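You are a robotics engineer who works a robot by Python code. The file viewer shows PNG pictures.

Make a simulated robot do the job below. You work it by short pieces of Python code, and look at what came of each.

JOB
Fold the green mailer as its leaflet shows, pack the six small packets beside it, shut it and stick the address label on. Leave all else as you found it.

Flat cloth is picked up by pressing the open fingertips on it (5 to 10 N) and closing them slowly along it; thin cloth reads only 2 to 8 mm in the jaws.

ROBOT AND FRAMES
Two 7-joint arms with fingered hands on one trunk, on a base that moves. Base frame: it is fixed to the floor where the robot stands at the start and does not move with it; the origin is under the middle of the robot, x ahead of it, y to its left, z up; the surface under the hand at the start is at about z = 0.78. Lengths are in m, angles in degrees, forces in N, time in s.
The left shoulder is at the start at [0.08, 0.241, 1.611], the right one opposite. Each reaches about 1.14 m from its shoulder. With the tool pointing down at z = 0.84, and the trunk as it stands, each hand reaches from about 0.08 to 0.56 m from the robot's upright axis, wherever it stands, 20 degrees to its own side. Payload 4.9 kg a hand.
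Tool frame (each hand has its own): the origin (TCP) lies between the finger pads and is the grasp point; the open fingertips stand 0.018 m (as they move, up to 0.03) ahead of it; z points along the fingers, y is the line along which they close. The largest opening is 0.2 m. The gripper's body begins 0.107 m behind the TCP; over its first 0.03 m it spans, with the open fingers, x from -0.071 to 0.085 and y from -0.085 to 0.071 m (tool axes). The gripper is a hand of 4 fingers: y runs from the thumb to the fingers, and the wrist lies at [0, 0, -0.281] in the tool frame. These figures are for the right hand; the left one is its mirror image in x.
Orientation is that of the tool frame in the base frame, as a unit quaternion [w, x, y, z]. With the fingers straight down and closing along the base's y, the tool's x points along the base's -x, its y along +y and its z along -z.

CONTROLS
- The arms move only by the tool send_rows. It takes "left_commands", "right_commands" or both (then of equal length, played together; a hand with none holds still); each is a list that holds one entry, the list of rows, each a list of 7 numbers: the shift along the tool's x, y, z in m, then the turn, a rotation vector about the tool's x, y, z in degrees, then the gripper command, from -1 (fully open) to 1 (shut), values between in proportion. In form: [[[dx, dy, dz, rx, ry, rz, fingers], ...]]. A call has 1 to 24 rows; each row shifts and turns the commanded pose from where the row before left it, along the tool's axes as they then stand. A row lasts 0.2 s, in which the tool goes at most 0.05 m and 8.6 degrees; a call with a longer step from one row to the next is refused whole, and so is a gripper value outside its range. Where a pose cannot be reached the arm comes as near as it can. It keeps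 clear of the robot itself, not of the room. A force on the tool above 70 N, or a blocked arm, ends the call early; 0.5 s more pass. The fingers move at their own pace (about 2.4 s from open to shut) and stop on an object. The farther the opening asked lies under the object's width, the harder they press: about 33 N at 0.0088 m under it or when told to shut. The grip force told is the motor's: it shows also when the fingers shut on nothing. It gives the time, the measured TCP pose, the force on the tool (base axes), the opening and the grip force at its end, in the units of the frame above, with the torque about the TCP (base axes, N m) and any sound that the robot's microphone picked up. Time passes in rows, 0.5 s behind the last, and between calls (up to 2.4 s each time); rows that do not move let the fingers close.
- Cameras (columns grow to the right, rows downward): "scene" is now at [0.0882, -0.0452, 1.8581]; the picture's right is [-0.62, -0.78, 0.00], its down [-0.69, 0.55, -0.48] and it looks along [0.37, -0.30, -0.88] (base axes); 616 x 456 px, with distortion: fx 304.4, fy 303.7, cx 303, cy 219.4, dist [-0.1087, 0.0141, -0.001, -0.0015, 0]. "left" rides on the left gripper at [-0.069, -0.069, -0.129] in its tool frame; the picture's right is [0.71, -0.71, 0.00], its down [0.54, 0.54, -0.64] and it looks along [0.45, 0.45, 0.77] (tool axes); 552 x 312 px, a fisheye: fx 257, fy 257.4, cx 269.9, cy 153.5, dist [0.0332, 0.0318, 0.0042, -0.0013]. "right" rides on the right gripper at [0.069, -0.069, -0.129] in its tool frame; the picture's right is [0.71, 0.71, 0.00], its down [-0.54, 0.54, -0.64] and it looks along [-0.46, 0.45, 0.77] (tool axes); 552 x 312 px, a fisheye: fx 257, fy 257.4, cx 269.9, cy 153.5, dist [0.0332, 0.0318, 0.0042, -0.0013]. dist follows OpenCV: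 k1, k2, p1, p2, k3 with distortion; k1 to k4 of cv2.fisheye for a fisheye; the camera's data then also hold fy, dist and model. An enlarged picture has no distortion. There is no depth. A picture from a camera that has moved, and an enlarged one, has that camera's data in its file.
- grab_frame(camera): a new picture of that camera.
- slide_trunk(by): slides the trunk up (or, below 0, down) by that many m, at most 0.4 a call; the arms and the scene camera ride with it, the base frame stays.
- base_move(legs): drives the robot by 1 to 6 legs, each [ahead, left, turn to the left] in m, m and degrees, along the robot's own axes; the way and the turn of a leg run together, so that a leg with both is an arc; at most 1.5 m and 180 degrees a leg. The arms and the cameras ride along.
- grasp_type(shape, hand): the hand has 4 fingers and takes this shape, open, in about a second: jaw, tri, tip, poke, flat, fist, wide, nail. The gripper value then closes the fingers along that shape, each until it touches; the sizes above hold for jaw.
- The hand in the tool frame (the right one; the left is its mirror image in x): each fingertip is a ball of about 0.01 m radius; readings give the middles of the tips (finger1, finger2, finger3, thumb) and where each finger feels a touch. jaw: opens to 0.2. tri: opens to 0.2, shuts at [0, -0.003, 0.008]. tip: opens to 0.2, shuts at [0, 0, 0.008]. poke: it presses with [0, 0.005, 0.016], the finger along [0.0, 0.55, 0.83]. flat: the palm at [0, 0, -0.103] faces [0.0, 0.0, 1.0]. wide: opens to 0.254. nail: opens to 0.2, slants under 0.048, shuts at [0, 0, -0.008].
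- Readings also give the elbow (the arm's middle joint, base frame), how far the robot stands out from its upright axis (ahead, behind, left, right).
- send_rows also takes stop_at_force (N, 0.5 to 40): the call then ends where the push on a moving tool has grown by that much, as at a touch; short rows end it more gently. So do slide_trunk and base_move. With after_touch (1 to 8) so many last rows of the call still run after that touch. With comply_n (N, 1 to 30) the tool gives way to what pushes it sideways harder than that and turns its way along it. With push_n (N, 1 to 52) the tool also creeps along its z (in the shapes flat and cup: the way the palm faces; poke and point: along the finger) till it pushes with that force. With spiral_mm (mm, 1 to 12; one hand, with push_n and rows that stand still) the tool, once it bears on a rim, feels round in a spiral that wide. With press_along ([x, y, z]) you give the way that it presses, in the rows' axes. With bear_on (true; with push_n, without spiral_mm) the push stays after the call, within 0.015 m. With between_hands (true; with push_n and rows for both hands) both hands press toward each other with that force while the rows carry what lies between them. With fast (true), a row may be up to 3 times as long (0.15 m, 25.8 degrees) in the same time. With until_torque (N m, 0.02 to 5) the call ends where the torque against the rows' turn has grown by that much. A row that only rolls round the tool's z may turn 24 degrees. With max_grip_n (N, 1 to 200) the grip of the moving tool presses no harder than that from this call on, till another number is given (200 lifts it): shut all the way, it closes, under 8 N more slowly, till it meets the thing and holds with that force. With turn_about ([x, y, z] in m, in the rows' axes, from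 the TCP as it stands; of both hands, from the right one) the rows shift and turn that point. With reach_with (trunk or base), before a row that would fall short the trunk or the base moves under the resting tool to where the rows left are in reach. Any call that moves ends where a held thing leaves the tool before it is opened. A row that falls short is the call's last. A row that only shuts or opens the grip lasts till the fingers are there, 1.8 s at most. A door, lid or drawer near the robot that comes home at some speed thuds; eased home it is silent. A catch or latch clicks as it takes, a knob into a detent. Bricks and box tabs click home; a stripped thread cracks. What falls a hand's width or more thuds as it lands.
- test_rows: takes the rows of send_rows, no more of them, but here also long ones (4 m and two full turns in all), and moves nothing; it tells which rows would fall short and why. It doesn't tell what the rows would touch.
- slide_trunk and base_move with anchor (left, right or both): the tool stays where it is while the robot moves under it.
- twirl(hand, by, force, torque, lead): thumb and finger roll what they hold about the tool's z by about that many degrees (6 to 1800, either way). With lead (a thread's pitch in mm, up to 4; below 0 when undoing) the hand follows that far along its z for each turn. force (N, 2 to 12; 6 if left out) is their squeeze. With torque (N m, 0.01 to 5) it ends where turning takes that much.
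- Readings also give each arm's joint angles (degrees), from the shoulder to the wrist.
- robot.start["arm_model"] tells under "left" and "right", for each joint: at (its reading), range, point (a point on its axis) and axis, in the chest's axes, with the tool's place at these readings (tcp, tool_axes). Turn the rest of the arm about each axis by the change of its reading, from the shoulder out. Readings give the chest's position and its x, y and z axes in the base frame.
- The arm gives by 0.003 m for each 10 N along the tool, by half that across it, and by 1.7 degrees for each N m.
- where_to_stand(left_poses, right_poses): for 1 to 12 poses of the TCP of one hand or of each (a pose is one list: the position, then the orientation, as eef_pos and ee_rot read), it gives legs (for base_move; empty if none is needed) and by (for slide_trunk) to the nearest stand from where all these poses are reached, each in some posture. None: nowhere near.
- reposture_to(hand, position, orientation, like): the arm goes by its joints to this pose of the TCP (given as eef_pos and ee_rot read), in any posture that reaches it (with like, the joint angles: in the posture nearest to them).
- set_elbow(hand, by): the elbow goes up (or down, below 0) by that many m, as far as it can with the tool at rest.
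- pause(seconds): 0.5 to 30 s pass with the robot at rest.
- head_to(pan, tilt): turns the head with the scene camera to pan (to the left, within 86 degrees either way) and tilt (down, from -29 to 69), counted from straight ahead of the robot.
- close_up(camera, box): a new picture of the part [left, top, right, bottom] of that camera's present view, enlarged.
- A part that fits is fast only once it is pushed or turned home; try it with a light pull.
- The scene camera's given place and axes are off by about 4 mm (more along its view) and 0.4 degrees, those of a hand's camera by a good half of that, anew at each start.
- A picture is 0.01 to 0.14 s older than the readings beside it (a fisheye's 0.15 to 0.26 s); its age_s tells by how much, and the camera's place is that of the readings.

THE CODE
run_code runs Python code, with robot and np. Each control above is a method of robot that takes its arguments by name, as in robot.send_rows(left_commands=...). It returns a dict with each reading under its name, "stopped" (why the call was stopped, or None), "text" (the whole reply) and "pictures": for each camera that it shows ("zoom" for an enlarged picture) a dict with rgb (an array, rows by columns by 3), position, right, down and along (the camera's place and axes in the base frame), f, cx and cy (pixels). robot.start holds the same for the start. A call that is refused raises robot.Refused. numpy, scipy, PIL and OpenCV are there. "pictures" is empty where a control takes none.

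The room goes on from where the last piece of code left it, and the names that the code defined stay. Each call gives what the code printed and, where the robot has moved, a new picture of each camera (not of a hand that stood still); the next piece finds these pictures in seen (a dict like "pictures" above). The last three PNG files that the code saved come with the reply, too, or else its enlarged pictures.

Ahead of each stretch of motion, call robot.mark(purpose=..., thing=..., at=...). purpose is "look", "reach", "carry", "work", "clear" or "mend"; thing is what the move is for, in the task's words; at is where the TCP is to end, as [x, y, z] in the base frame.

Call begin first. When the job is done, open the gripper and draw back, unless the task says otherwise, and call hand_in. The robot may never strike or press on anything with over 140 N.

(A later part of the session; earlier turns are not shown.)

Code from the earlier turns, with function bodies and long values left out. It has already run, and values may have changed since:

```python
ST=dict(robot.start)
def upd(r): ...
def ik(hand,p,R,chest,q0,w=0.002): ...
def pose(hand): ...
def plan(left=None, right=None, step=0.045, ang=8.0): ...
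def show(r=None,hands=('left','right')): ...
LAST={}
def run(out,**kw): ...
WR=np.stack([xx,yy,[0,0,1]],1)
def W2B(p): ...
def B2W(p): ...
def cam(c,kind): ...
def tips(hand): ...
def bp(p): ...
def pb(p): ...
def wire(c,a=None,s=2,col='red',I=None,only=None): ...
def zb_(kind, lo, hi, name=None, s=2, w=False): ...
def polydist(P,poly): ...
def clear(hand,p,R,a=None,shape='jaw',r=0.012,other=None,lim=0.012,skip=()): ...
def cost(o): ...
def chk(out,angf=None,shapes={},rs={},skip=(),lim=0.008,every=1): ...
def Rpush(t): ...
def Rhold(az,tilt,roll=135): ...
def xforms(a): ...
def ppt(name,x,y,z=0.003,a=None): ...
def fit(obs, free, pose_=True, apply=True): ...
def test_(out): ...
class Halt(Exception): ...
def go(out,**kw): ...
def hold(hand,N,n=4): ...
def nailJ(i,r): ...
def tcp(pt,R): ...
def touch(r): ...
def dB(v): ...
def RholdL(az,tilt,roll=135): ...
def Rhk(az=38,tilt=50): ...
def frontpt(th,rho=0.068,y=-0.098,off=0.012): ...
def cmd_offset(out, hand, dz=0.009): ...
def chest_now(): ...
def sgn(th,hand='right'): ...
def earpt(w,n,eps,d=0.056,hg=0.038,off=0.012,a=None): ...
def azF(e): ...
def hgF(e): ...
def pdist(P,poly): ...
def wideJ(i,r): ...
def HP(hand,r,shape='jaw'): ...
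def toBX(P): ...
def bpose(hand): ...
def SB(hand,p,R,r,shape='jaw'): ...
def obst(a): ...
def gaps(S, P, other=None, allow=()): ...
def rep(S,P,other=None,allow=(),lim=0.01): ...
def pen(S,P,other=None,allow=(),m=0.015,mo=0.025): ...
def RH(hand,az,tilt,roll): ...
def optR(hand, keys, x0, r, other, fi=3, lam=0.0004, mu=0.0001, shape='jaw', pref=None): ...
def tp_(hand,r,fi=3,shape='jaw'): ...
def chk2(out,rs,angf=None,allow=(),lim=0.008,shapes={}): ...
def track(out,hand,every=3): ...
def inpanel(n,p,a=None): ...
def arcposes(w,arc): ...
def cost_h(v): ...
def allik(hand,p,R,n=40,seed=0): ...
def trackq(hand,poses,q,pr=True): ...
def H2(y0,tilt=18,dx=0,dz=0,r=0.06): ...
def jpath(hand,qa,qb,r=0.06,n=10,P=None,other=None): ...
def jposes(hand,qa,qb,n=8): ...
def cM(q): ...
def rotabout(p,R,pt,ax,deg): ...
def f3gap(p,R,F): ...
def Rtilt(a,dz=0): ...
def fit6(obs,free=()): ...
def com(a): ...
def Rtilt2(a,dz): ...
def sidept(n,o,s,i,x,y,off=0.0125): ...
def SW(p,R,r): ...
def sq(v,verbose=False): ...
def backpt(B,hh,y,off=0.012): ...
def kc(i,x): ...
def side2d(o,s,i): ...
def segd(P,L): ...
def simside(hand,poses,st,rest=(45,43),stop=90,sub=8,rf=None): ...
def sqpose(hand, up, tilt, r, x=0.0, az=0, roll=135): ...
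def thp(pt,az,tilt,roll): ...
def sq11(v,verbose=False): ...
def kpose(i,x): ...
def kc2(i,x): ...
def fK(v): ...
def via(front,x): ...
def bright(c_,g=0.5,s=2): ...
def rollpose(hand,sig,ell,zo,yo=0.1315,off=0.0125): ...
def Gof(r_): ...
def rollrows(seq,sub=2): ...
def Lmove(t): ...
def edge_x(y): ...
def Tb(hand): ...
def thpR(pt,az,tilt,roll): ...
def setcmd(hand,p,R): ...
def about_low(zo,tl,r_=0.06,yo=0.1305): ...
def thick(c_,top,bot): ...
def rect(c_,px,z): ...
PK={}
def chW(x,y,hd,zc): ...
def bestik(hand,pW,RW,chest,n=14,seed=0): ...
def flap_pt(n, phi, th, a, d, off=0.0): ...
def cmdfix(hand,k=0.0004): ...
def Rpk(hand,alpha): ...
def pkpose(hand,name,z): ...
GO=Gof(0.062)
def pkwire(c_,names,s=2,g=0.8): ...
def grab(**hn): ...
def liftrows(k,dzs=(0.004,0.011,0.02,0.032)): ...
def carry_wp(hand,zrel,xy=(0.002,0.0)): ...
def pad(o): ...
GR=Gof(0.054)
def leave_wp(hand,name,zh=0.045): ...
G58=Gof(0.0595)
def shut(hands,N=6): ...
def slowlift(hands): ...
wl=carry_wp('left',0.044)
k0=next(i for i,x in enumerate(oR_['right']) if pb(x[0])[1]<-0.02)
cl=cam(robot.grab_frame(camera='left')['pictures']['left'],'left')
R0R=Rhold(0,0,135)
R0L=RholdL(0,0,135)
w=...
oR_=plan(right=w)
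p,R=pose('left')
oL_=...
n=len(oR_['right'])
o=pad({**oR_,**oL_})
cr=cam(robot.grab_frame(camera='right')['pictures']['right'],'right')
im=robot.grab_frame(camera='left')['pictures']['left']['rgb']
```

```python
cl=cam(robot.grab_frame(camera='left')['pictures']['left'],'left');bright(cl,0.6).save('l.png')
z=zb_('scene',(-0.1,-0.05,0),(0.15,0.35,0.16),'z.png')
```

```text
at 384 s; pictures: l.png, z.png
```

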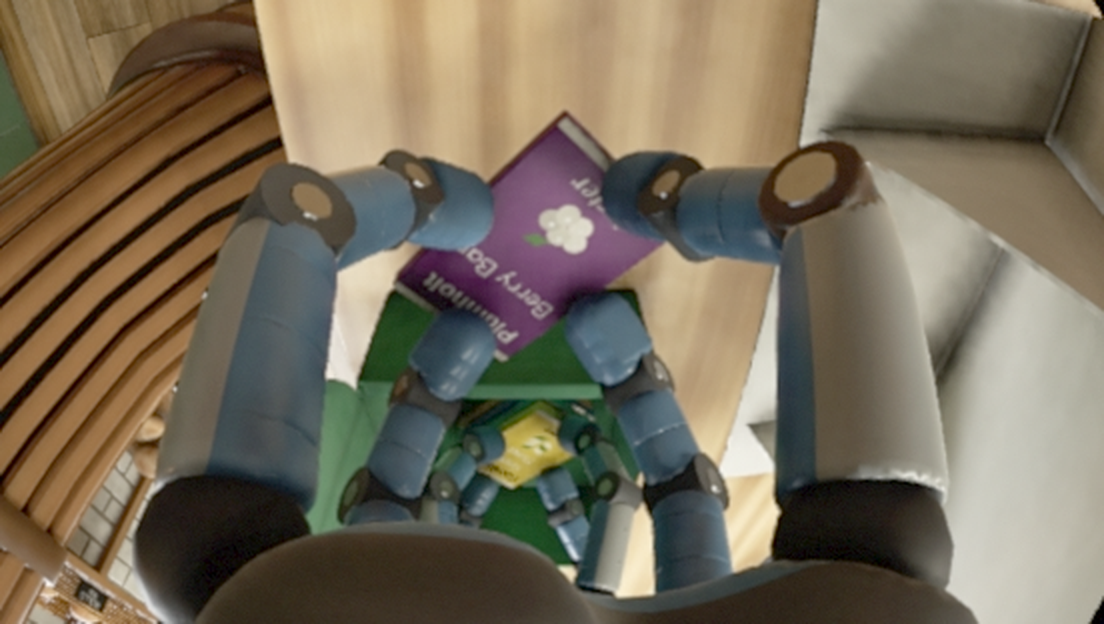

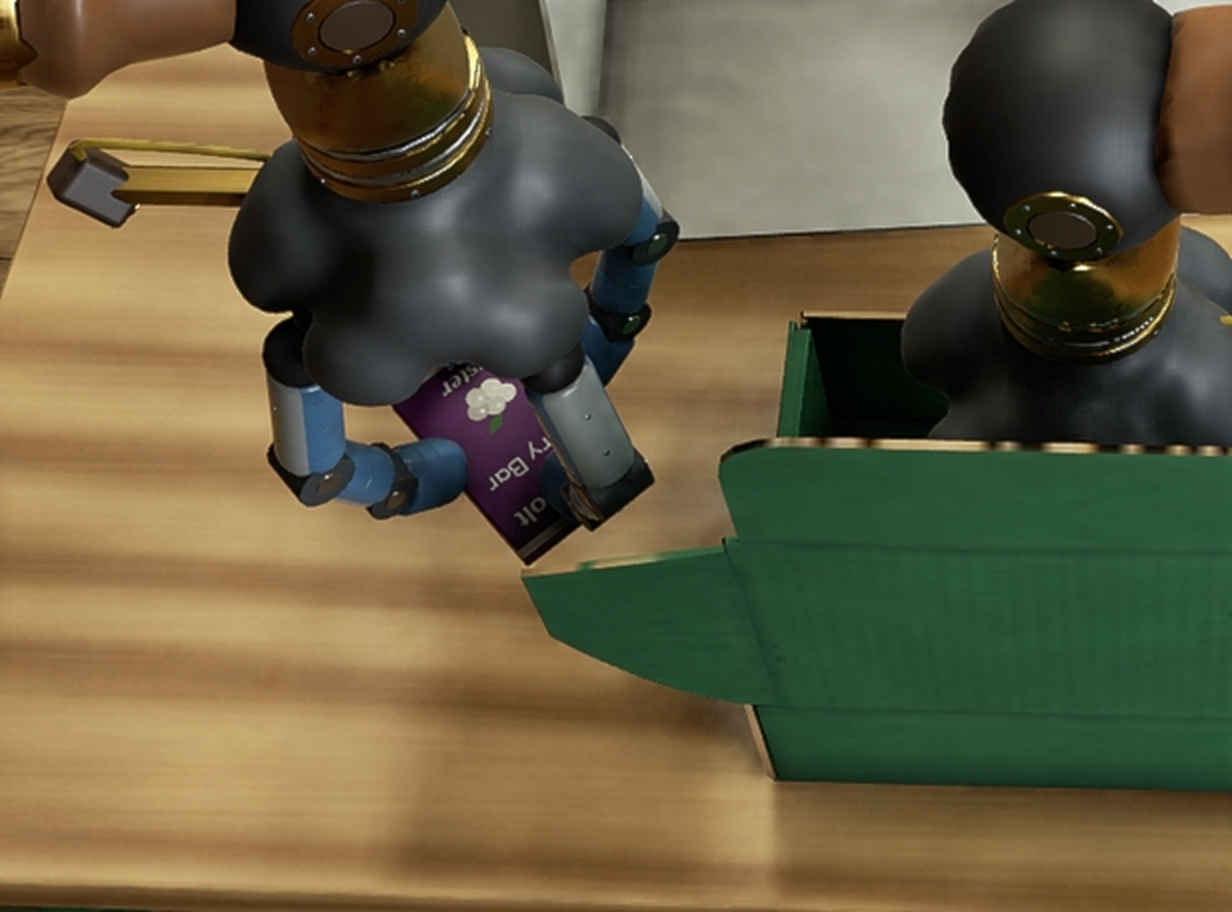

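```python
w=leave_wp('right',None)+[(*tcp((0.06,-0.19,0.135),R0R),GO),(W2B([0.19,-0.23,0.17]),Rpk('right',25),GO)]
oR_=plan(right=w);wl=carry_wp('left',0.0645)[3:];wl[0]=(*tcp((0.012,0.08,0.134),R0L),1.0,0.03);oL_=plan(left=wl)
k0=next(i for i,x in enumerate(oR_['right']) if pb(x[0])[1]<-0.02)
oL_['left']=[(*pose('left'),1.0)]*(k0)+oL_['left']
o=pad({**oR_,**oL_});print(len(o['right']),k0);chk2(o,{'left':0.046,'right':0.058},lim=0.02)
robot.mark(purpose='carry',thing='purple packet',at=o['left'][-1][0].tolist())
r=go(o)
print(pb(tips('left')).round(4),ST['left_fingertips'])
cl=cam(robot.grab_frame(camera='left')['pictures']['left'],'left');bright(cl,0.6).save('l.png')
```

```text
17 4
0 [('right', {'F': (15, 'th'), 'B': (17, 'f2'), 'lid': (8, 'f2')}), ('left', {})]
1 [('right', {'F': (16, 'th'), 'B': (17, 'f2'), 'lid': (8, 'f2')}), ('left', {})]
2 [('right', {'lid': (8, 'f2')}), ('left', {})]
3 [('right', {'lid': (10, 'f1')}), ('left', {})]
4 [('right', {'lid': (18, 'f1')}), ('left', {})]
5 [('right', {'oR': (20, 'th'), 'sR': (17, 'th'), 'iR': (17, 'th')}), ('left', {})]
10 [('right', {}), ('left', {'lid': (20, 'f1')})]
11 [('right', {}), ('left', {'lid': (18, 'f1')})]
12 [('right', {}), ('left', {'lid': (15, 'f1')})]
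13 [('right', {}), ('left', {'lid': (15, 'f1')})]
14 [('right', {}), ('left', {'lid': (14, 'f1')})]
15 [('right', {}), ('left', {'lid': (14, 'f1')})]
16 [('right', {}), ('left', {'lid': (14, 'f1')})]
right err mm [ 0.8 -0.6 -0.6] deg 0.44
left err mm [-1.   1.2  0.9] deg 0.48
right p [ 0.5929 -0.3619  0.9494] F [-0.6, 0.5, -0.1] T [0.01, 0.0, 0.01] w 0.1039 0.0 q [40.3, 73.7, -104.5, 84.7, 74.5, -74.2, -66.9] el [0.9673, -0.2221, 1.3548]
left p [ 0.6826 -0.6501  0.8454] F [0.4, 0.3, 0.1] T [0.01, -0.01, 0.0] w 0.0628 9.6 q [29.9, 61.2, -113.4, 99.5, 56.0, -74.7, -55.6] el [0.644, -1.0467, 1.2608]
  > left_touch: [[-0.03, 0.0029, 0.0172], -, [0.0254, 0.0023, 0.0173], [-0.0008, -0.041, 0.0164]]
[[-0.02    0.0205  0.0588]
 [-0.0223 -0.0275  0.0612]
 [ 0.0222 -0.0218  0.0588]
 [ 0.0311  0.0267  0.0593]] [[-0.0315, 0.0014, 0.0066], [0.0006, 0.0371, 0.004], [0.0282, 0.0018, 0.0066], [0.0005, -0.039, 0.0063]]
at 389 s; pictures: scene, right, left, l.png
```

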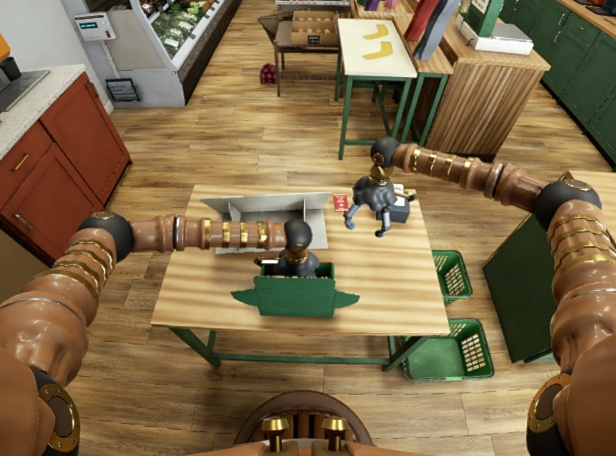

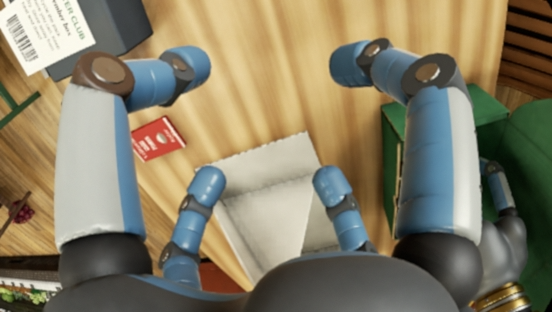

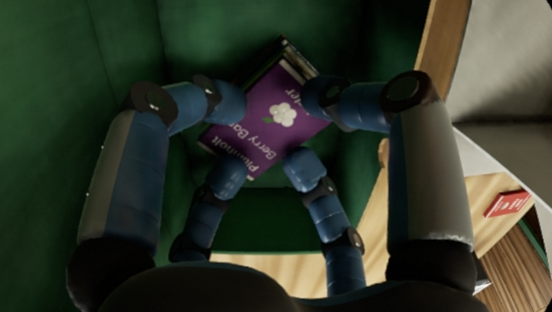

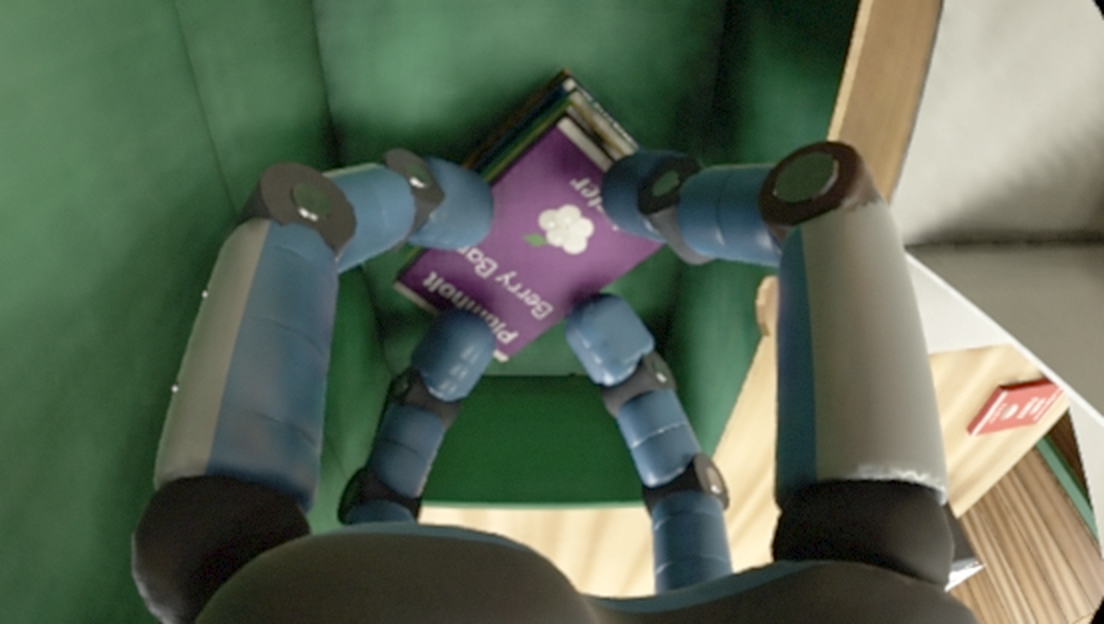

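```python
G35=Gof(0.035)
w=leave_wp('left',None)
w+=[(*tcp((0.012,0.185,0.145),RholdL(0,14,135)),G35),(*tcp((-0.015,0.235,0.205),RholdL(0,32,135)),G35),(*tcp((-0.07,0.235,0.245),RholdL(2,42,135)),G35)]
o=plan(left=w);print(len(o['left']));chk2(o,{'left':lambda i:0.054 if i<10 else 0.04,'right':0.062},lim=0.012);track(o,'left',6)
robot.mark(purpose='clear',thing='purple packet',at=o['left'][-1][0].tolist())
r=go(o)
cl=cam(robot.grab_frame(camera='left')['pictures']['left'],'left');wire(cl,I=bright(cl,0.7)).save('l.png')
print(B2W([*ST['robot x, y, heading'][:2],0.78]),ST['chest position'])
c_=chW(-0.445,0,0,1.43);print(ik('left',*pose('left'),c_,np.array(ST['left_joint angles'],float))[:3])
print(ik('right',*pkpose('right','red',0.02),c_,np.array(ST['right_joint angles'],float))[:3])
```

```text
14
0 [('left', {'lid': (11, 'f1')})]
1 [('left', {'lid': (11, 'f1')})]
2 [('left', {'lid': (11, 'f1')})]
3 [('left', {'lid': (12, 'f1')})]
0 [  29.   61. -113.   99.   56.  -75.  -56.] err 0.0 0.0 elbow [-0.11  0.38  0.48]
6 [  42.   68. -114.  107.   61.  -76.  -62.] err 0.0 0.0 elbow [-0.14  0.47  0.52]
12 [  84.   68. -111.  116.   94.  -63. -110.] err 0.0 0.0 elbow [-0.39  0.62  0.53]
13 [  89.   67. -111.  118.   99.  -64. -115.] err 0.0 0.0 elbow [-0.42  0.62  0.52]
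left err mm [-0.9 -2.5 -0.5] deg 0.13
left p [ 0.657  -0.8982  1.0245] F [0.0, -0.2, 1.1] T [-0.01, 0.02, -0.01] w 0.0501 0.1 q [87.7, 72.2, -114.0, 118.5, 102.6, -59.0, -116.3] el [0.8212, -1.3928, 1.3342]
[-0.5341 -0.0024  0.    ] [1.1834, -0.8302, 1.4864]
(array([  95.6234,   77.289 , -114.9396,  132.4657,  101.8139,  -58.9035, -111.2021]), np.float64(1.337698416792228e-06), np.float64(0.00030037370174702496))
(array([ 12.6982,  66.1886, -96.3975,  33.3982,  81.6399, -66.9787, -67.7714]), np.float64(1.9256963992884016e-05), np.float64(0.0030530209761308815))
at 394 s; pictures: scene, left, l.png
```

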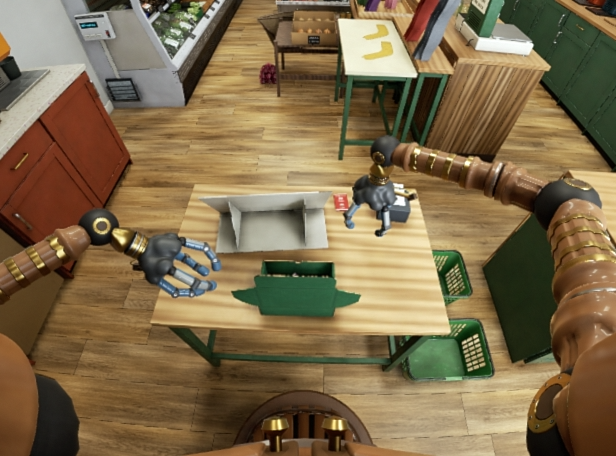

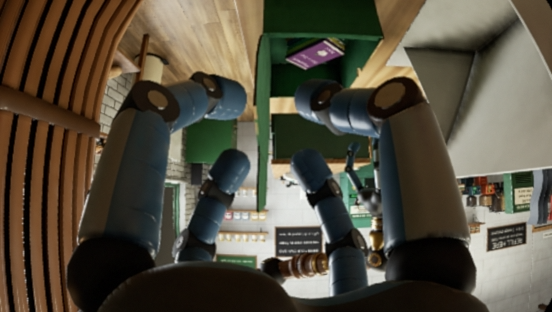

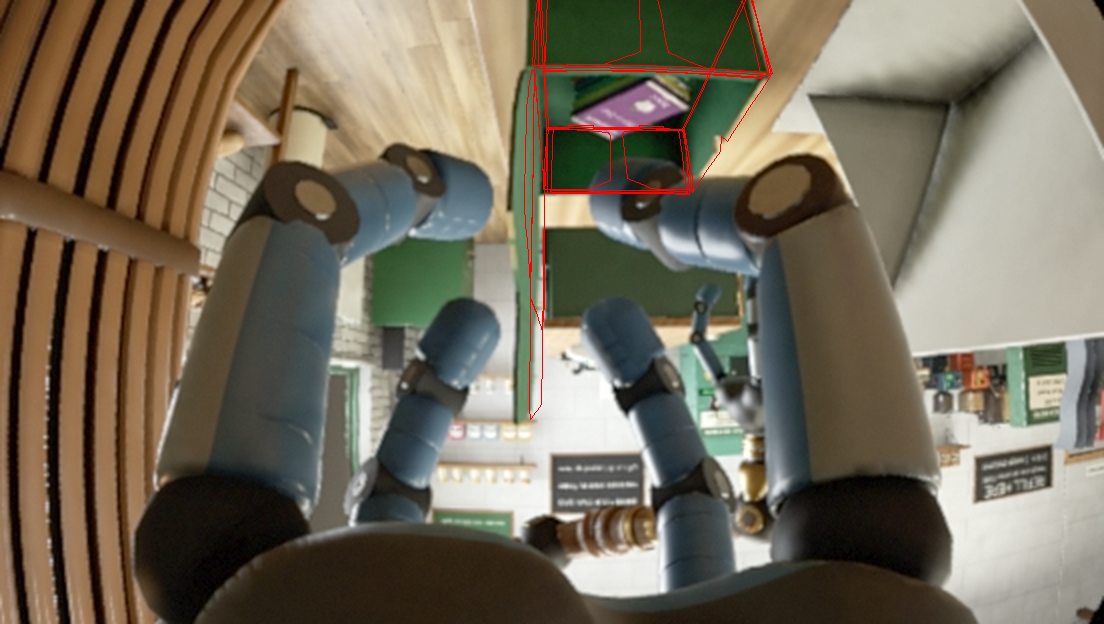

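```python
robot.mark(purpose='reach',thing='red packet',at=pkpose('right','red',0.02)[0].tolist())
r=upd(robot.base_move(legs=[[0.089,0,0]],anchor='left'));show(r)
r=upd(robot.slide_trunk(by=-0.058,anchor='left'));show(r)
print(B2W([*ST['robot x, y, heading'][:2],0.78]),ST['robot x, y, heading'],ST['chest position'],B2W(pose('right')[0]),bpose('left')[0])
assert not r['stopped']
o=plan(right=[(W2B([0.37,-0.185,0.08]),Rpk('right',6),GO),(*pkpose('right','red',0.045),GO)],step=0.035);chk2(o,{'left':0.035,'right':0.062},lim=0.04);track(o,'right',2)
r=go(o)
cr=cam(robot.grab_frame(camera='right')['pictures']['right'],'right');pkwire(cr,['red']).save('r.png')
```

```text
left p [ 0.6546 -0.8953  1.025 ] F [0.0, -0.7, 0.5] T [0.01, -0.01, 0.02] w 0.0501 0.1 q [98.3, 74.1, -121.0, 128.8, 97.9, -57.5, -116.2] el [0.8088, -1.4004, 1.3446]
right p [ 0.5081 -0.33    0.9508] F [0.4, 0.1, -0.1] T [0.01, -0.03, 0.0] w 0.1039 0.0 q [40.2, 73.8, -104.3, 84.6, 74.6, -74.4, -66.9] el [0.8825, -0.1873, 1.3531]
left p [ 0.6543 -0.8953  1.0248] F [0.7, -0.3, -0.2] T [0.0, 0.02, -0.01] w 0.0501 0.0 q [98.7, 77.6, -115.3, 133.4, 102.1, -59.4, -112.7] el [0.8086, -1.4045, 1.3195]
right p [ 0.5072 -0.3279  0.8918] F [-0.1, 0.0, 0.1] T [0.01, 0.03, 0.0] w 0.1039 0.2 q [40.1, 73.7, -104.3, 84.4, 74.6, -74.3, -67.0] el [0.8853, -0.1886, 1.2929]
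[-0.4437 -0.0024  0.    ] [1.1033, -0.7995, 158.1] [1.0994, -0.7982, 1.4304] [ 0.2812 -0.231   0.1118] [-0.0665  0.236   0.2448]
0 [('right', {'leaf0': (23, 'f2')})]
1 [('right', {'leaf0': (24, 'f2')})]
2 [('right', {'leaf0': (32, 'f2')})]
3 [('right', {'leaf0': (33, 'f2')})]
4 [('right', {'table': (26, 'f1'), 'leaf0': (35, 'f2'), 'leaf3': (39, 'f2')})]
0 [  35.   72. -103.   75.   76.  -74.  -65.] err 0.0 0.0 elbow [ 0.02 -0.47  0.51]
2 [ 24.  70. -99.  57.  78. -72. -61.] err 0.0 0.0 elbow [ 0.04 -0.39  0.5 ]
4 [ 15.  68. -96.  40.  80. -69. -64.] err 0.0 0.0 elbow [ 0.05 -0.32  0.48]
right err mm [2.6 0.7 3.1] deg 0.36
right p [ 0.3794 -0.34    0.8281] F [0.4, 0.6, -0.3] T [0.02, 0.05, 0.01] w 0.1039 0.0 q [16.3, 67.9, -95.9, 43.5, 78.6, -70.0, -62.3] el [0.7695, -0.32, 1.2554]
at 400 s; pictures: scene, right, r.png
```

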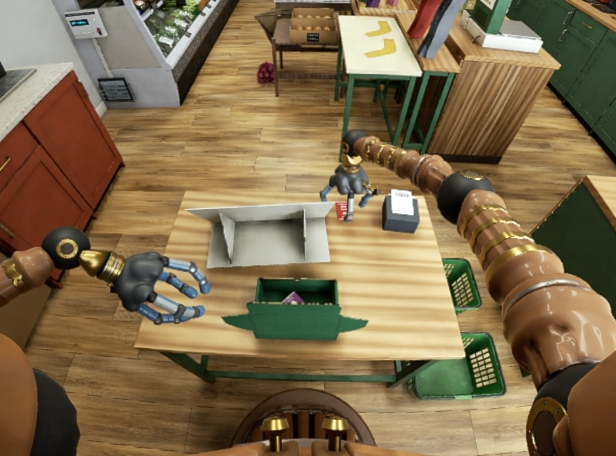

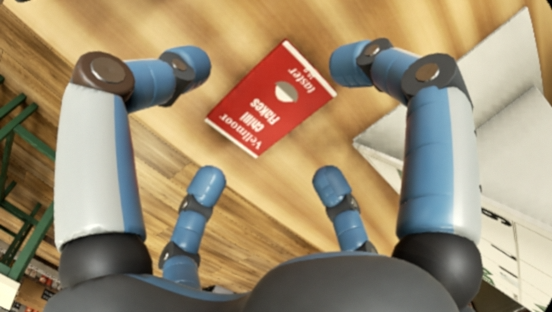

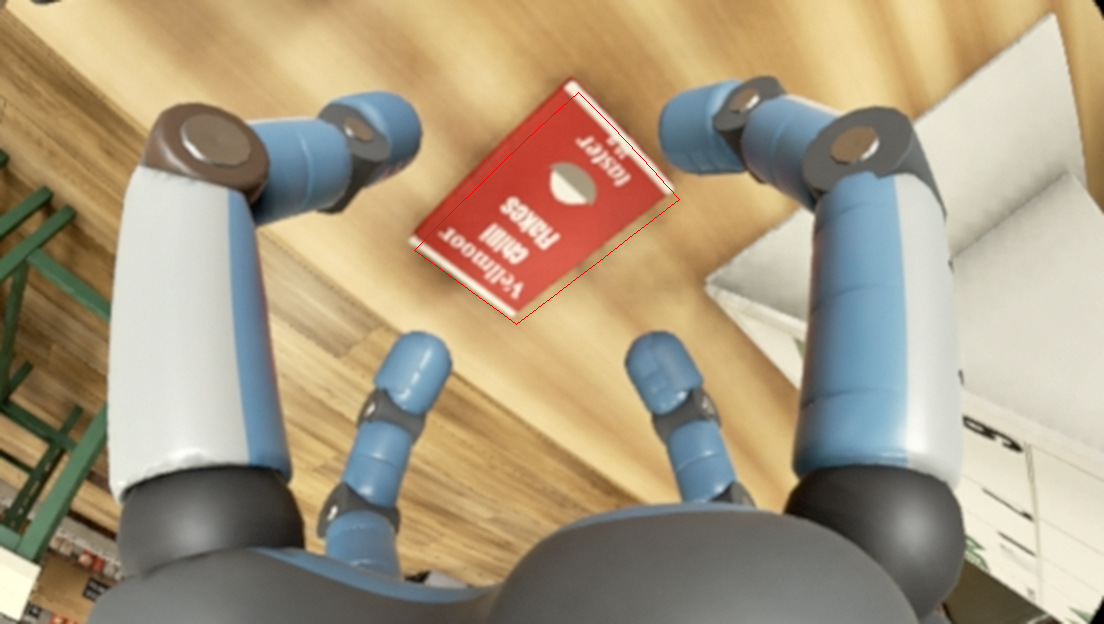

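```python
PK['red']=rect(cr,[(569,80),(675,190),(514,317),(409,241)],0.0075)
o=plan(right=[(*pkpose('right','red',0.0235),GO)],step=0.01);r=go(o)
o={'right':[(*pose('right'),GO)]*3+[(*pose('right'),1.0)]*3};r=run(o,push_n=6,max_grip_n=10);print(B2W(pose('right')[0]),ST['right_fingertips'])
robot.mark(purpose='carry',thing='red packet',at=bp((0.002,0,0.072)).tolist())
r=slowlift(('right',))
```

```text
[ 0.3972 -0.177   0.0075] sides [0.0563 0.0859 0.0558 0.0859] long axis 1.9
right err mm [-1.4  0.7 -3.3] deg 0.27
right p [ 0.3783 -0.3364  0.8002] F [0.7, -0.6, -0.9] T [0.02, 0.06, 0.0] w 0.1039 0.0 q [13.2, 65.9, -94.9, 37.0, 78.3, -68.0, -65.9] el [0.7637, -0.3483, 1.2473]
right err mm [-2.   0.1 -1. ] deg 0.11
right p [ 0.3763 -0.3363  0.7992] F [0.6, 0.1, 6.8] T [-0.06, -0.03, 0.0] w 0.0611 9.9 q [12.7, 65.8, -94.5, 35.8, 78.4, -67.9, -66.6] el [0.7613, -0.3475, 1.2454]
  > right_touch: [[0.0463, 0.0011, 0.012], [-0.0012, 0.033, 0.01], [-0.0434, 0.0007, 0.0115], [0.0002, -0.023, 0.0101]]
[ 0.4006 -0.1766  0.0192] [[0.0511, -0.0007, 0.0071], [-0.0005, 0.0388, 0.007], [-0.0501, -0.0001, 0.0072], [-0.0005, -0.0304, 0.0075]]
right err mm [  2.5   0.1 -10.3] deg 0.17
STOPPED: stopped in row 10 (right hand): the held thing left the tool; the commanded pose is now the measured one
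right p [ 0.3788 -0.3362  0.8089] F [0.2, -1.0, 1.8] T [-0.01, -0.02, -0.02] w 0.0427 0.1 q [14.5, 66.3, -94.8, 39.6, 77.4, -68.9, -64.6] el [0.769, -0.3318, 1.2467]
  > right_touch: [[0.0396, 0.0048, 0.019], -, [-0.0376, 0.0049, 0.019], -]
right [ 0.3983 -0.1776  0.0289] [[0.0411, -0.0006, 0.0074], [0.0, 0.0318, 0.0086], [-0.0392, 0.0002, 0.0082], [-0.0008, -0.0238, 0.0082]]
at 407 s; pictures: scene, right
```

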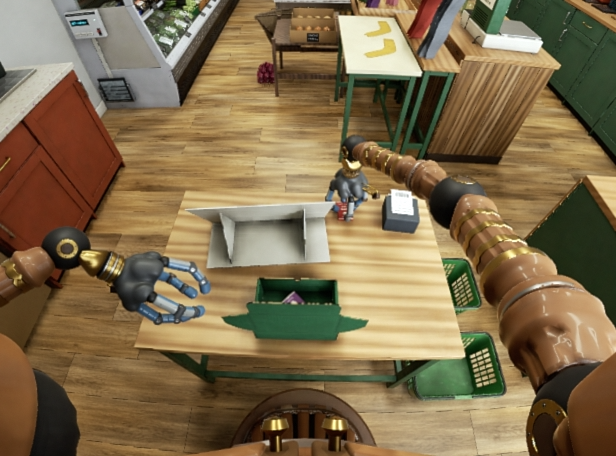

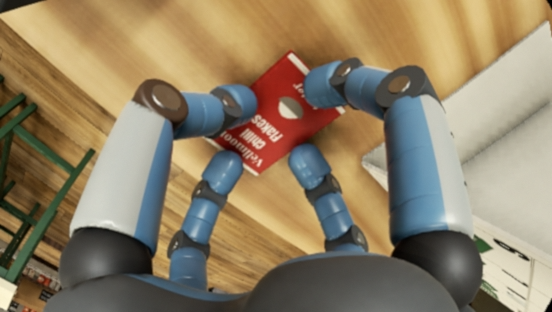

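```python
import re
def touches(k):
    l=[x for x in LAST['r']['text'].split('\n') if x.startswith(k+'_touch')]
    return eval(re.sub(r'-(?=[,\]])','None',l[0].split(':',1)[1])) if l else [None]*4
robot.mark(purpose='mend',thing='red packet',at=pkpose('right','red',0.02)[0].tolist())
p,R=pose('right');r=run({'right':[(p+[0,0,0.004],R,GO)]*2+[(p+[0,0,0.004],R,GO)]*2})
cr=cam(robot.grab_frame(camera='right')['pictures']['right'],'right');pkwire(cr,['red']).save('r.png')
```

```text
right err mm [-0.5 -0.6 -1.4] deg 0.0
right p [ 0.3783 -0.3368  0.8115] F [1.1, -0.3, 0.0] T [-0.01, 0.0, 0.03] w 0.103 0.0 q [14.9, 66.5, -94.7, 40.3, 77.2, -69.2, -64.2] el [0.7655, -0.3321, 1.2514]
at 408 s; pictures: scene, right, r.png
```

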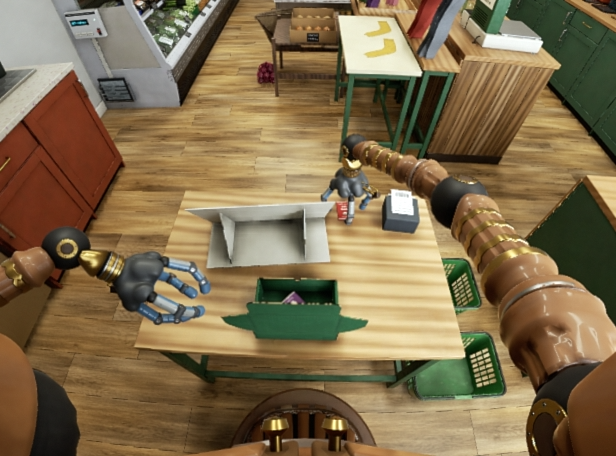

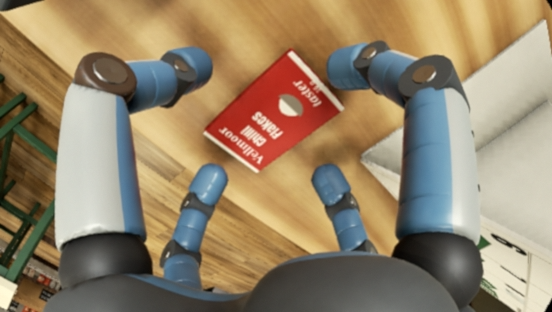

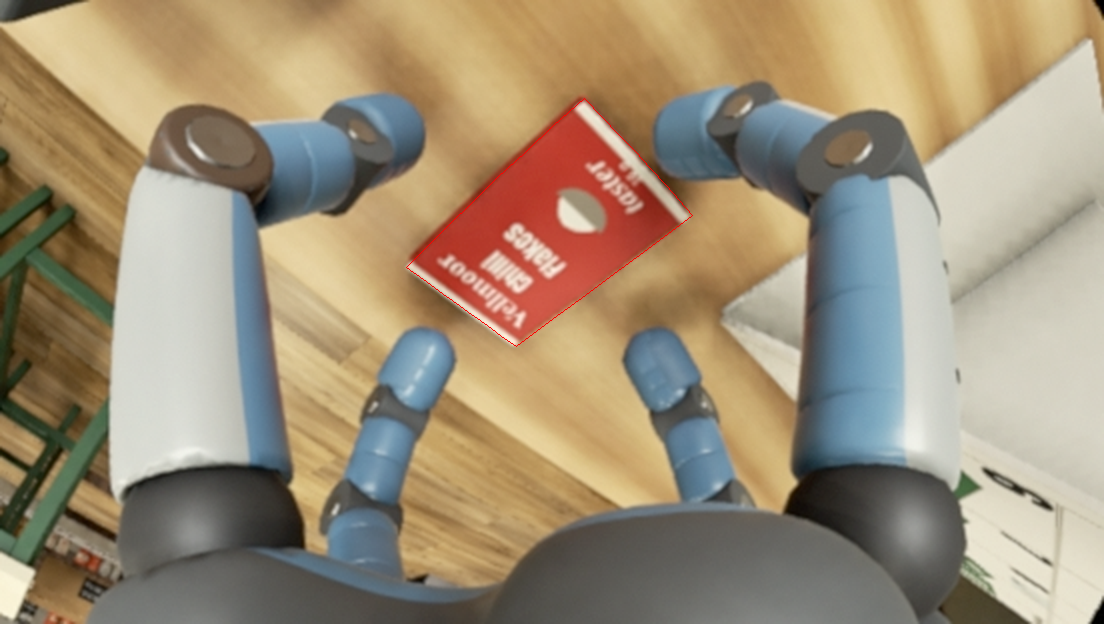

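```python
o=plan(right=[(*pkpose('right','red',0.0228),GO)],step=0.003);r=go(o)
print(B2W(pose('right')[0]))
r=run({'right':[(*pose('right'),1.0)]*3},max_grip_n=10);print(B2W(pose('right')[0]),ST['right_fingertips'])
```

```text
right err mm [ 1.1 -0.7 -0.2] deg 0.18
right p [ 0.3808 -0.3378  0.8026] F [-0.3, -0.1, 0.4] T [-0.01, 0.0, -0.02] w 0.1028 0.0 q [14.8, 65.8, -94.3, 39.6, 77.2, -68.7, -64.9] el [0.7681, -0.3357, 1.2438]
[ 0.3958 -0.1768  0.0226]
right err mm [-0.5 -0.3  3. ] deg 0.11
right p [ 0.3803 -0.3381  0.8056] F [-1.0, -0.9, 5.3] T [0.05, 0.04, -0.06] w 0.0515 8.0 q [14.8, 65.9, -94.3, 39.6, 77.2, -68.7, -64.8] el [0.7719, -0.336, 1.2449]
  > right_touch: [[0.0437, -0.002, 0.0171], [0.0054, 0.03, 0.0174], [-0.0442, 0.0018, 0.0168], [-0.0036, -0.0258, 0.0181]]
[ 0.3962 -0.1763  0.0256] [[0.0469, 0.0004, 0.0074], [0.0003, 0.0322, 0.007], [-0.0446, 0.0002, 0.0074], [-0.0004, -0.0249, 0.0072]]
at 412 s; pictures: scene, right
```

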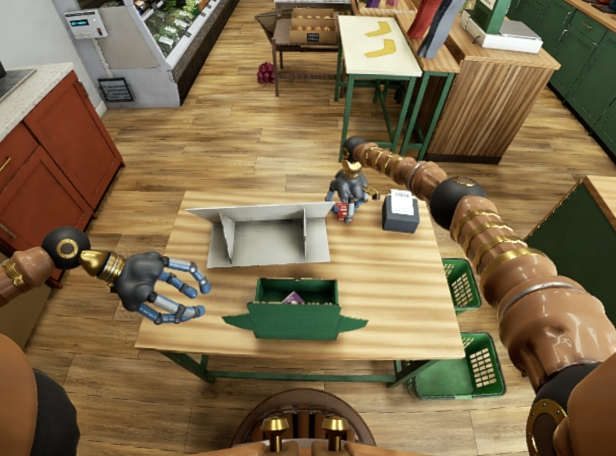

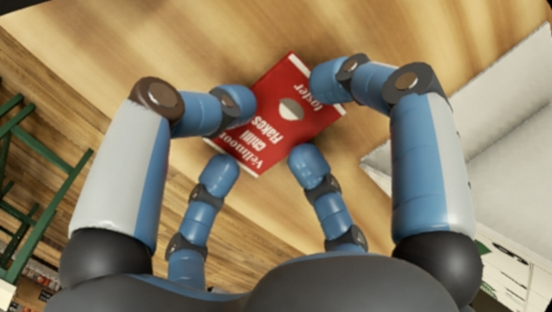

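```python
robot.mark(purpose='carry',thing='red packet',at=bp((0.002,0,0.072)).tolist())
r=run({'right':liftrows('right',np.cumsum([0.0015,0.0015,0.0015,0.002,0.003,0.005,0.006]))});print(B2W(pose('right')[0]),ST['right_fingertips'])
```

```text
right err mm [-1.3  1.7 -1.5] deg 0.11
right p [ 0.379  -0.3364  0.8246] F [0.2, -0.4, -0.5] T [-0.01, 0.0, 0.01] w 0.0513 10.4 q [16.5, 66.9, -94.1, 43.4, 76.5, -70.5, -63.0] el [0.7744, -0.3213, 1.2522]
  > right_touch: [[0.0451, -0.0016, 0.0176], [0.0014, 0.0289, 0.0173], [-0.0444, 0.0007, 0.0177], [-0.0024, -0.0255, 0.0183]]
[ 0.398  -0.1775  0.0446] [[0.0469, 0.0004, 0.0074], [0.001, 0.0314, 0.0066], [-0.0446, 0.0002, 0.0074], [-0.0004, -0.0249, 0.0072]]
at 414 s; pictures: scene, right
```

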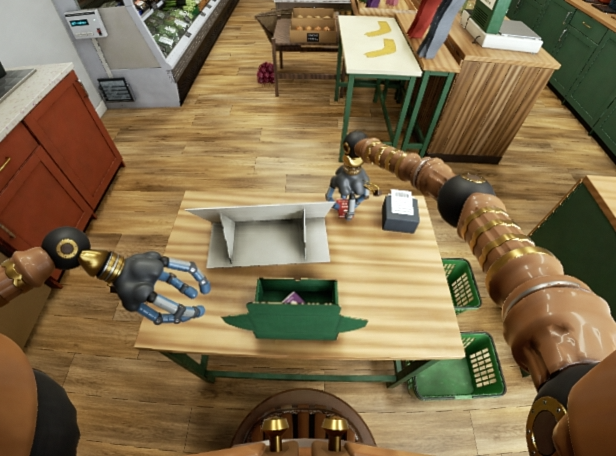

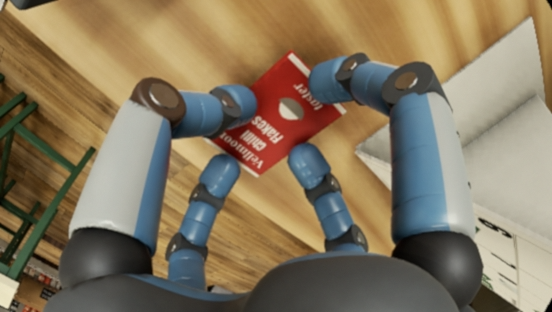

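```python
w=carry_wp('right',0.0725)
w=[(W2B([0.385,-0.186,0.053]),Rpk('right',4),1.0,0.009),(W2B([0.34,-0.205,0.062]),Rpk('right',11),1.0,0.018),(W2B([0.25,-0.215,0.075]),Rpk('right',25),1.0,0.027),(W2B([0.145,-0.195,0.116]),Rpk('right',38),1.0,0.03),(*tcp((0.048,-0.10,0.134),R0R),1.0,0.032),(*tcp((0.008,-0.025,0.127),R0R),1.0,0.026)]+w[5:]
o=plan(right=w,ang=5);print(len(o['right']));chk2(o,{'left':0.035,'right':0.045},lim=0.02)
r=go(o)
print(pb(tips('right')).round(4),ST['right_fingertips'])
cr=cam(robot.grab_frame(camera='right')['pictures']['right'],'right');bright(cr,0.6).save('r.png')
zl=zb_('left',(-0.08,-0.1,0),(0.08,0.12,0.09));bright(zl,0.6).save('l.png')
```

```text
27
22 [('right', {'lid': (19, 'f1')})]
23 [('right', {'lid': (16, 'f1')})]
24 [('right', {'lid': (15, 'f1')})]
25 [('right', {'lid': (14, 'f1')})]
26 [('right', {'lid': (14, 'f1')})]
right err mm [ 1.3 -0.5  0.1] deg 0.37
right p [ 0.6849 -0.6518  0.8526] F [-0.4, -0.7, 10.5] T [-0.01, -0.03, 0.0] w 0.0513 10.2 q [27.7, 62.7, -113.4, 114.9, 54.9, -82.7, -38.4] el [0.8403, -0.2741, 1.2115]
  > right_touch: [[0.0442, -0.001, 0.0185], [0.0019, 0.0281, 0.0178], [-0.044, 0.0008, 0.0176], [-0.0013, -0.0269, 0.0175]]
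[[-0.0319 -0.0326  0.0657]
 [-0.0216  0.0219  0.0657]
 [ 0.0321  0.0315  0.0653]
 [ 0.0184 -0.0174  0.0655]] [[0.046, -0.0002, 0.0068], [0.0003, 0.0312, 0.0068], [-0.0446, 0.0002, 0.0074], [-0.0004, -0.0249, 0.0072]]
at 421 s; pictures: scene, right, r.png, l.png
```

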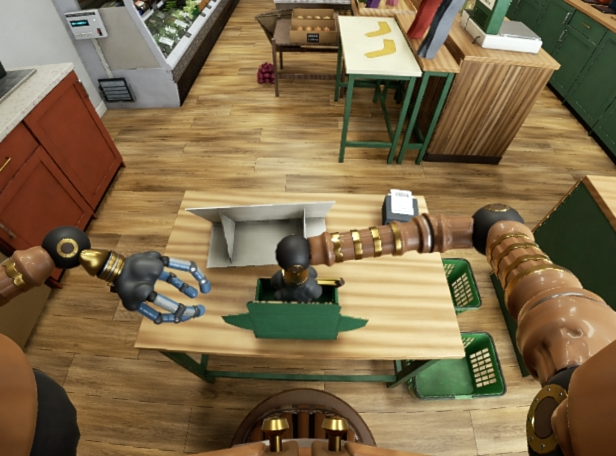

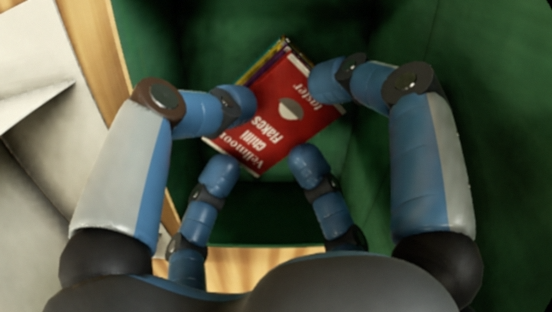

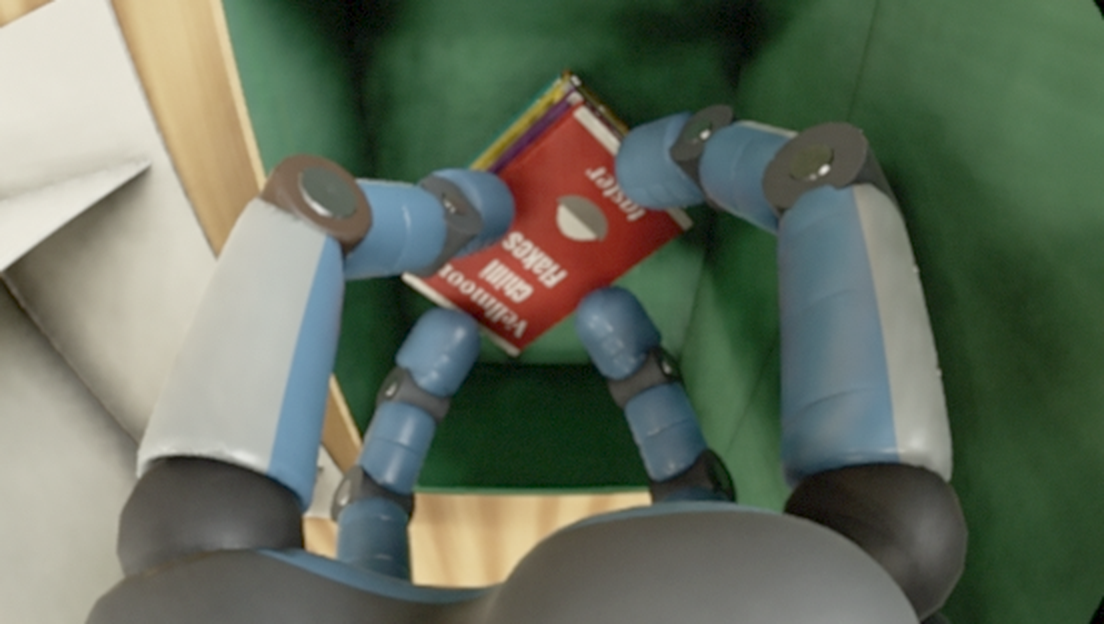

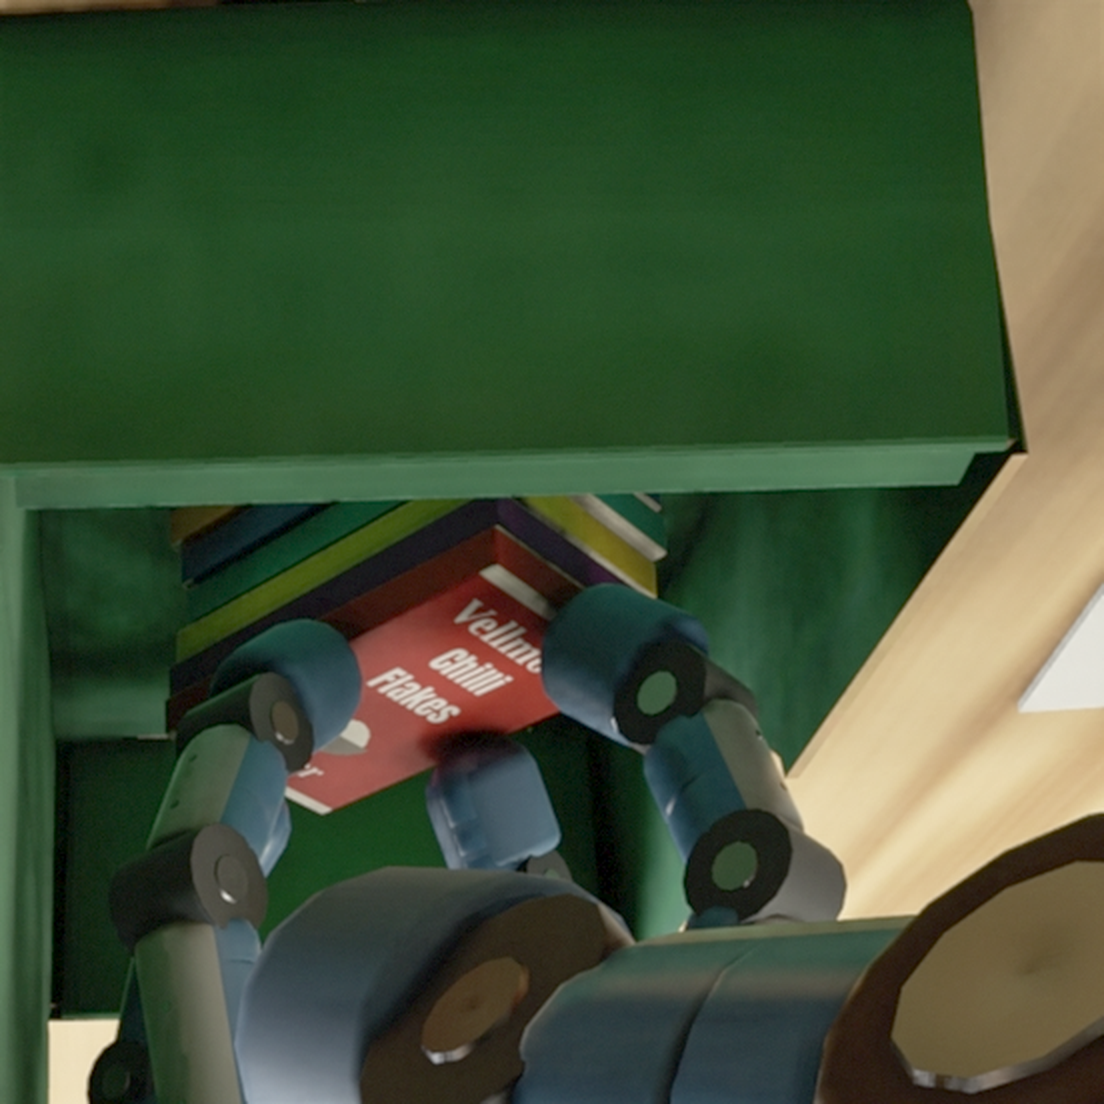

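```python
p,R=bpose('right');cmdfix('right')
w=[(*tcp(p+[0,0,0.0005],R),1.0),(*tcp(p+[0,0,0.0015],R),GR),(*tcp(p+[0,0,0.003],R),GR),(*tcp(p+[0.001,0,0.015],R),GR),(*tcp((0.010,-0.025,0.115),R0R),GR),(*tcp((0.016,-0.10,0.121),R0R),GR)]
w+=[(*tcp((0.012,-0.185,0.145),Rhold(0,14,135)),G35),(*tcp((-0.015,-0.235,0.205),Rhold(0,32,135)),G35),(*tcp((-0.072,-0.232,0.24),Rhold(2,42,135)),G35)]
o=plan(right=w);print(len(o['right']));chk2(o,{'right':lambda i:0.054 if i<10 else 0.04,'left':0.035},lim=0.008);track(o,'right',6)
robot.mark(purpose='reach',thing='dust flaps of the lid',at=o['right'][-1][0].tolist())
r=go(o,max_grip_n=200)
z=zb_('scene',(-0.1,-0.2,0),(0.09,0.2,0.3),'z.png',w=True)
cr=cam(robot.grab_frame(camera='right')['pictures']['right'],'right');wire(cr,I=bright(cr,0.7)).save('r.png')
cl=cam(robot.grab_frame(camera='left')['pictures']['left'],'left');wire(cl,I=bright(cl,0.7)).save('l.png')
```

```text
14
0 [  28.   63. -113.  114.   55.  -82.  -39.] err 0.0 0.0 elbow [ 0.   -0.41  0.43]
6 [  42.   70. -115.  124.   59.  -82.  -46.] err 0.0 0.0 elbow [-0.02 -0.51  0.48]
12 [  91.   76. -117.  135.   89.  -55.  -96.] err 0.0 0.0 elbow [-0.32 -0.69  0.53]
13 [  97.   76. -118.  137.   95.  -55. -103.] err 0.0 0.0 elbow [-0.37 -0.69  0.52]
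right err mm [ 2.8 -1.6  1.3] deg 0.23
right p [ 0.8452 -0.4683  1.0213] F [0.4, 0.8, 0.2] T [0.03, -0.01, -0.01] w 0.0501 0.0 q [90.1, 87.5, -124.1, 138.9, 98.4, -40.7, -103.5] el [1.2551, -0.1182, 1.3883]
at 424 s; pictures: scene, right, z.png, r.png, l.png
```

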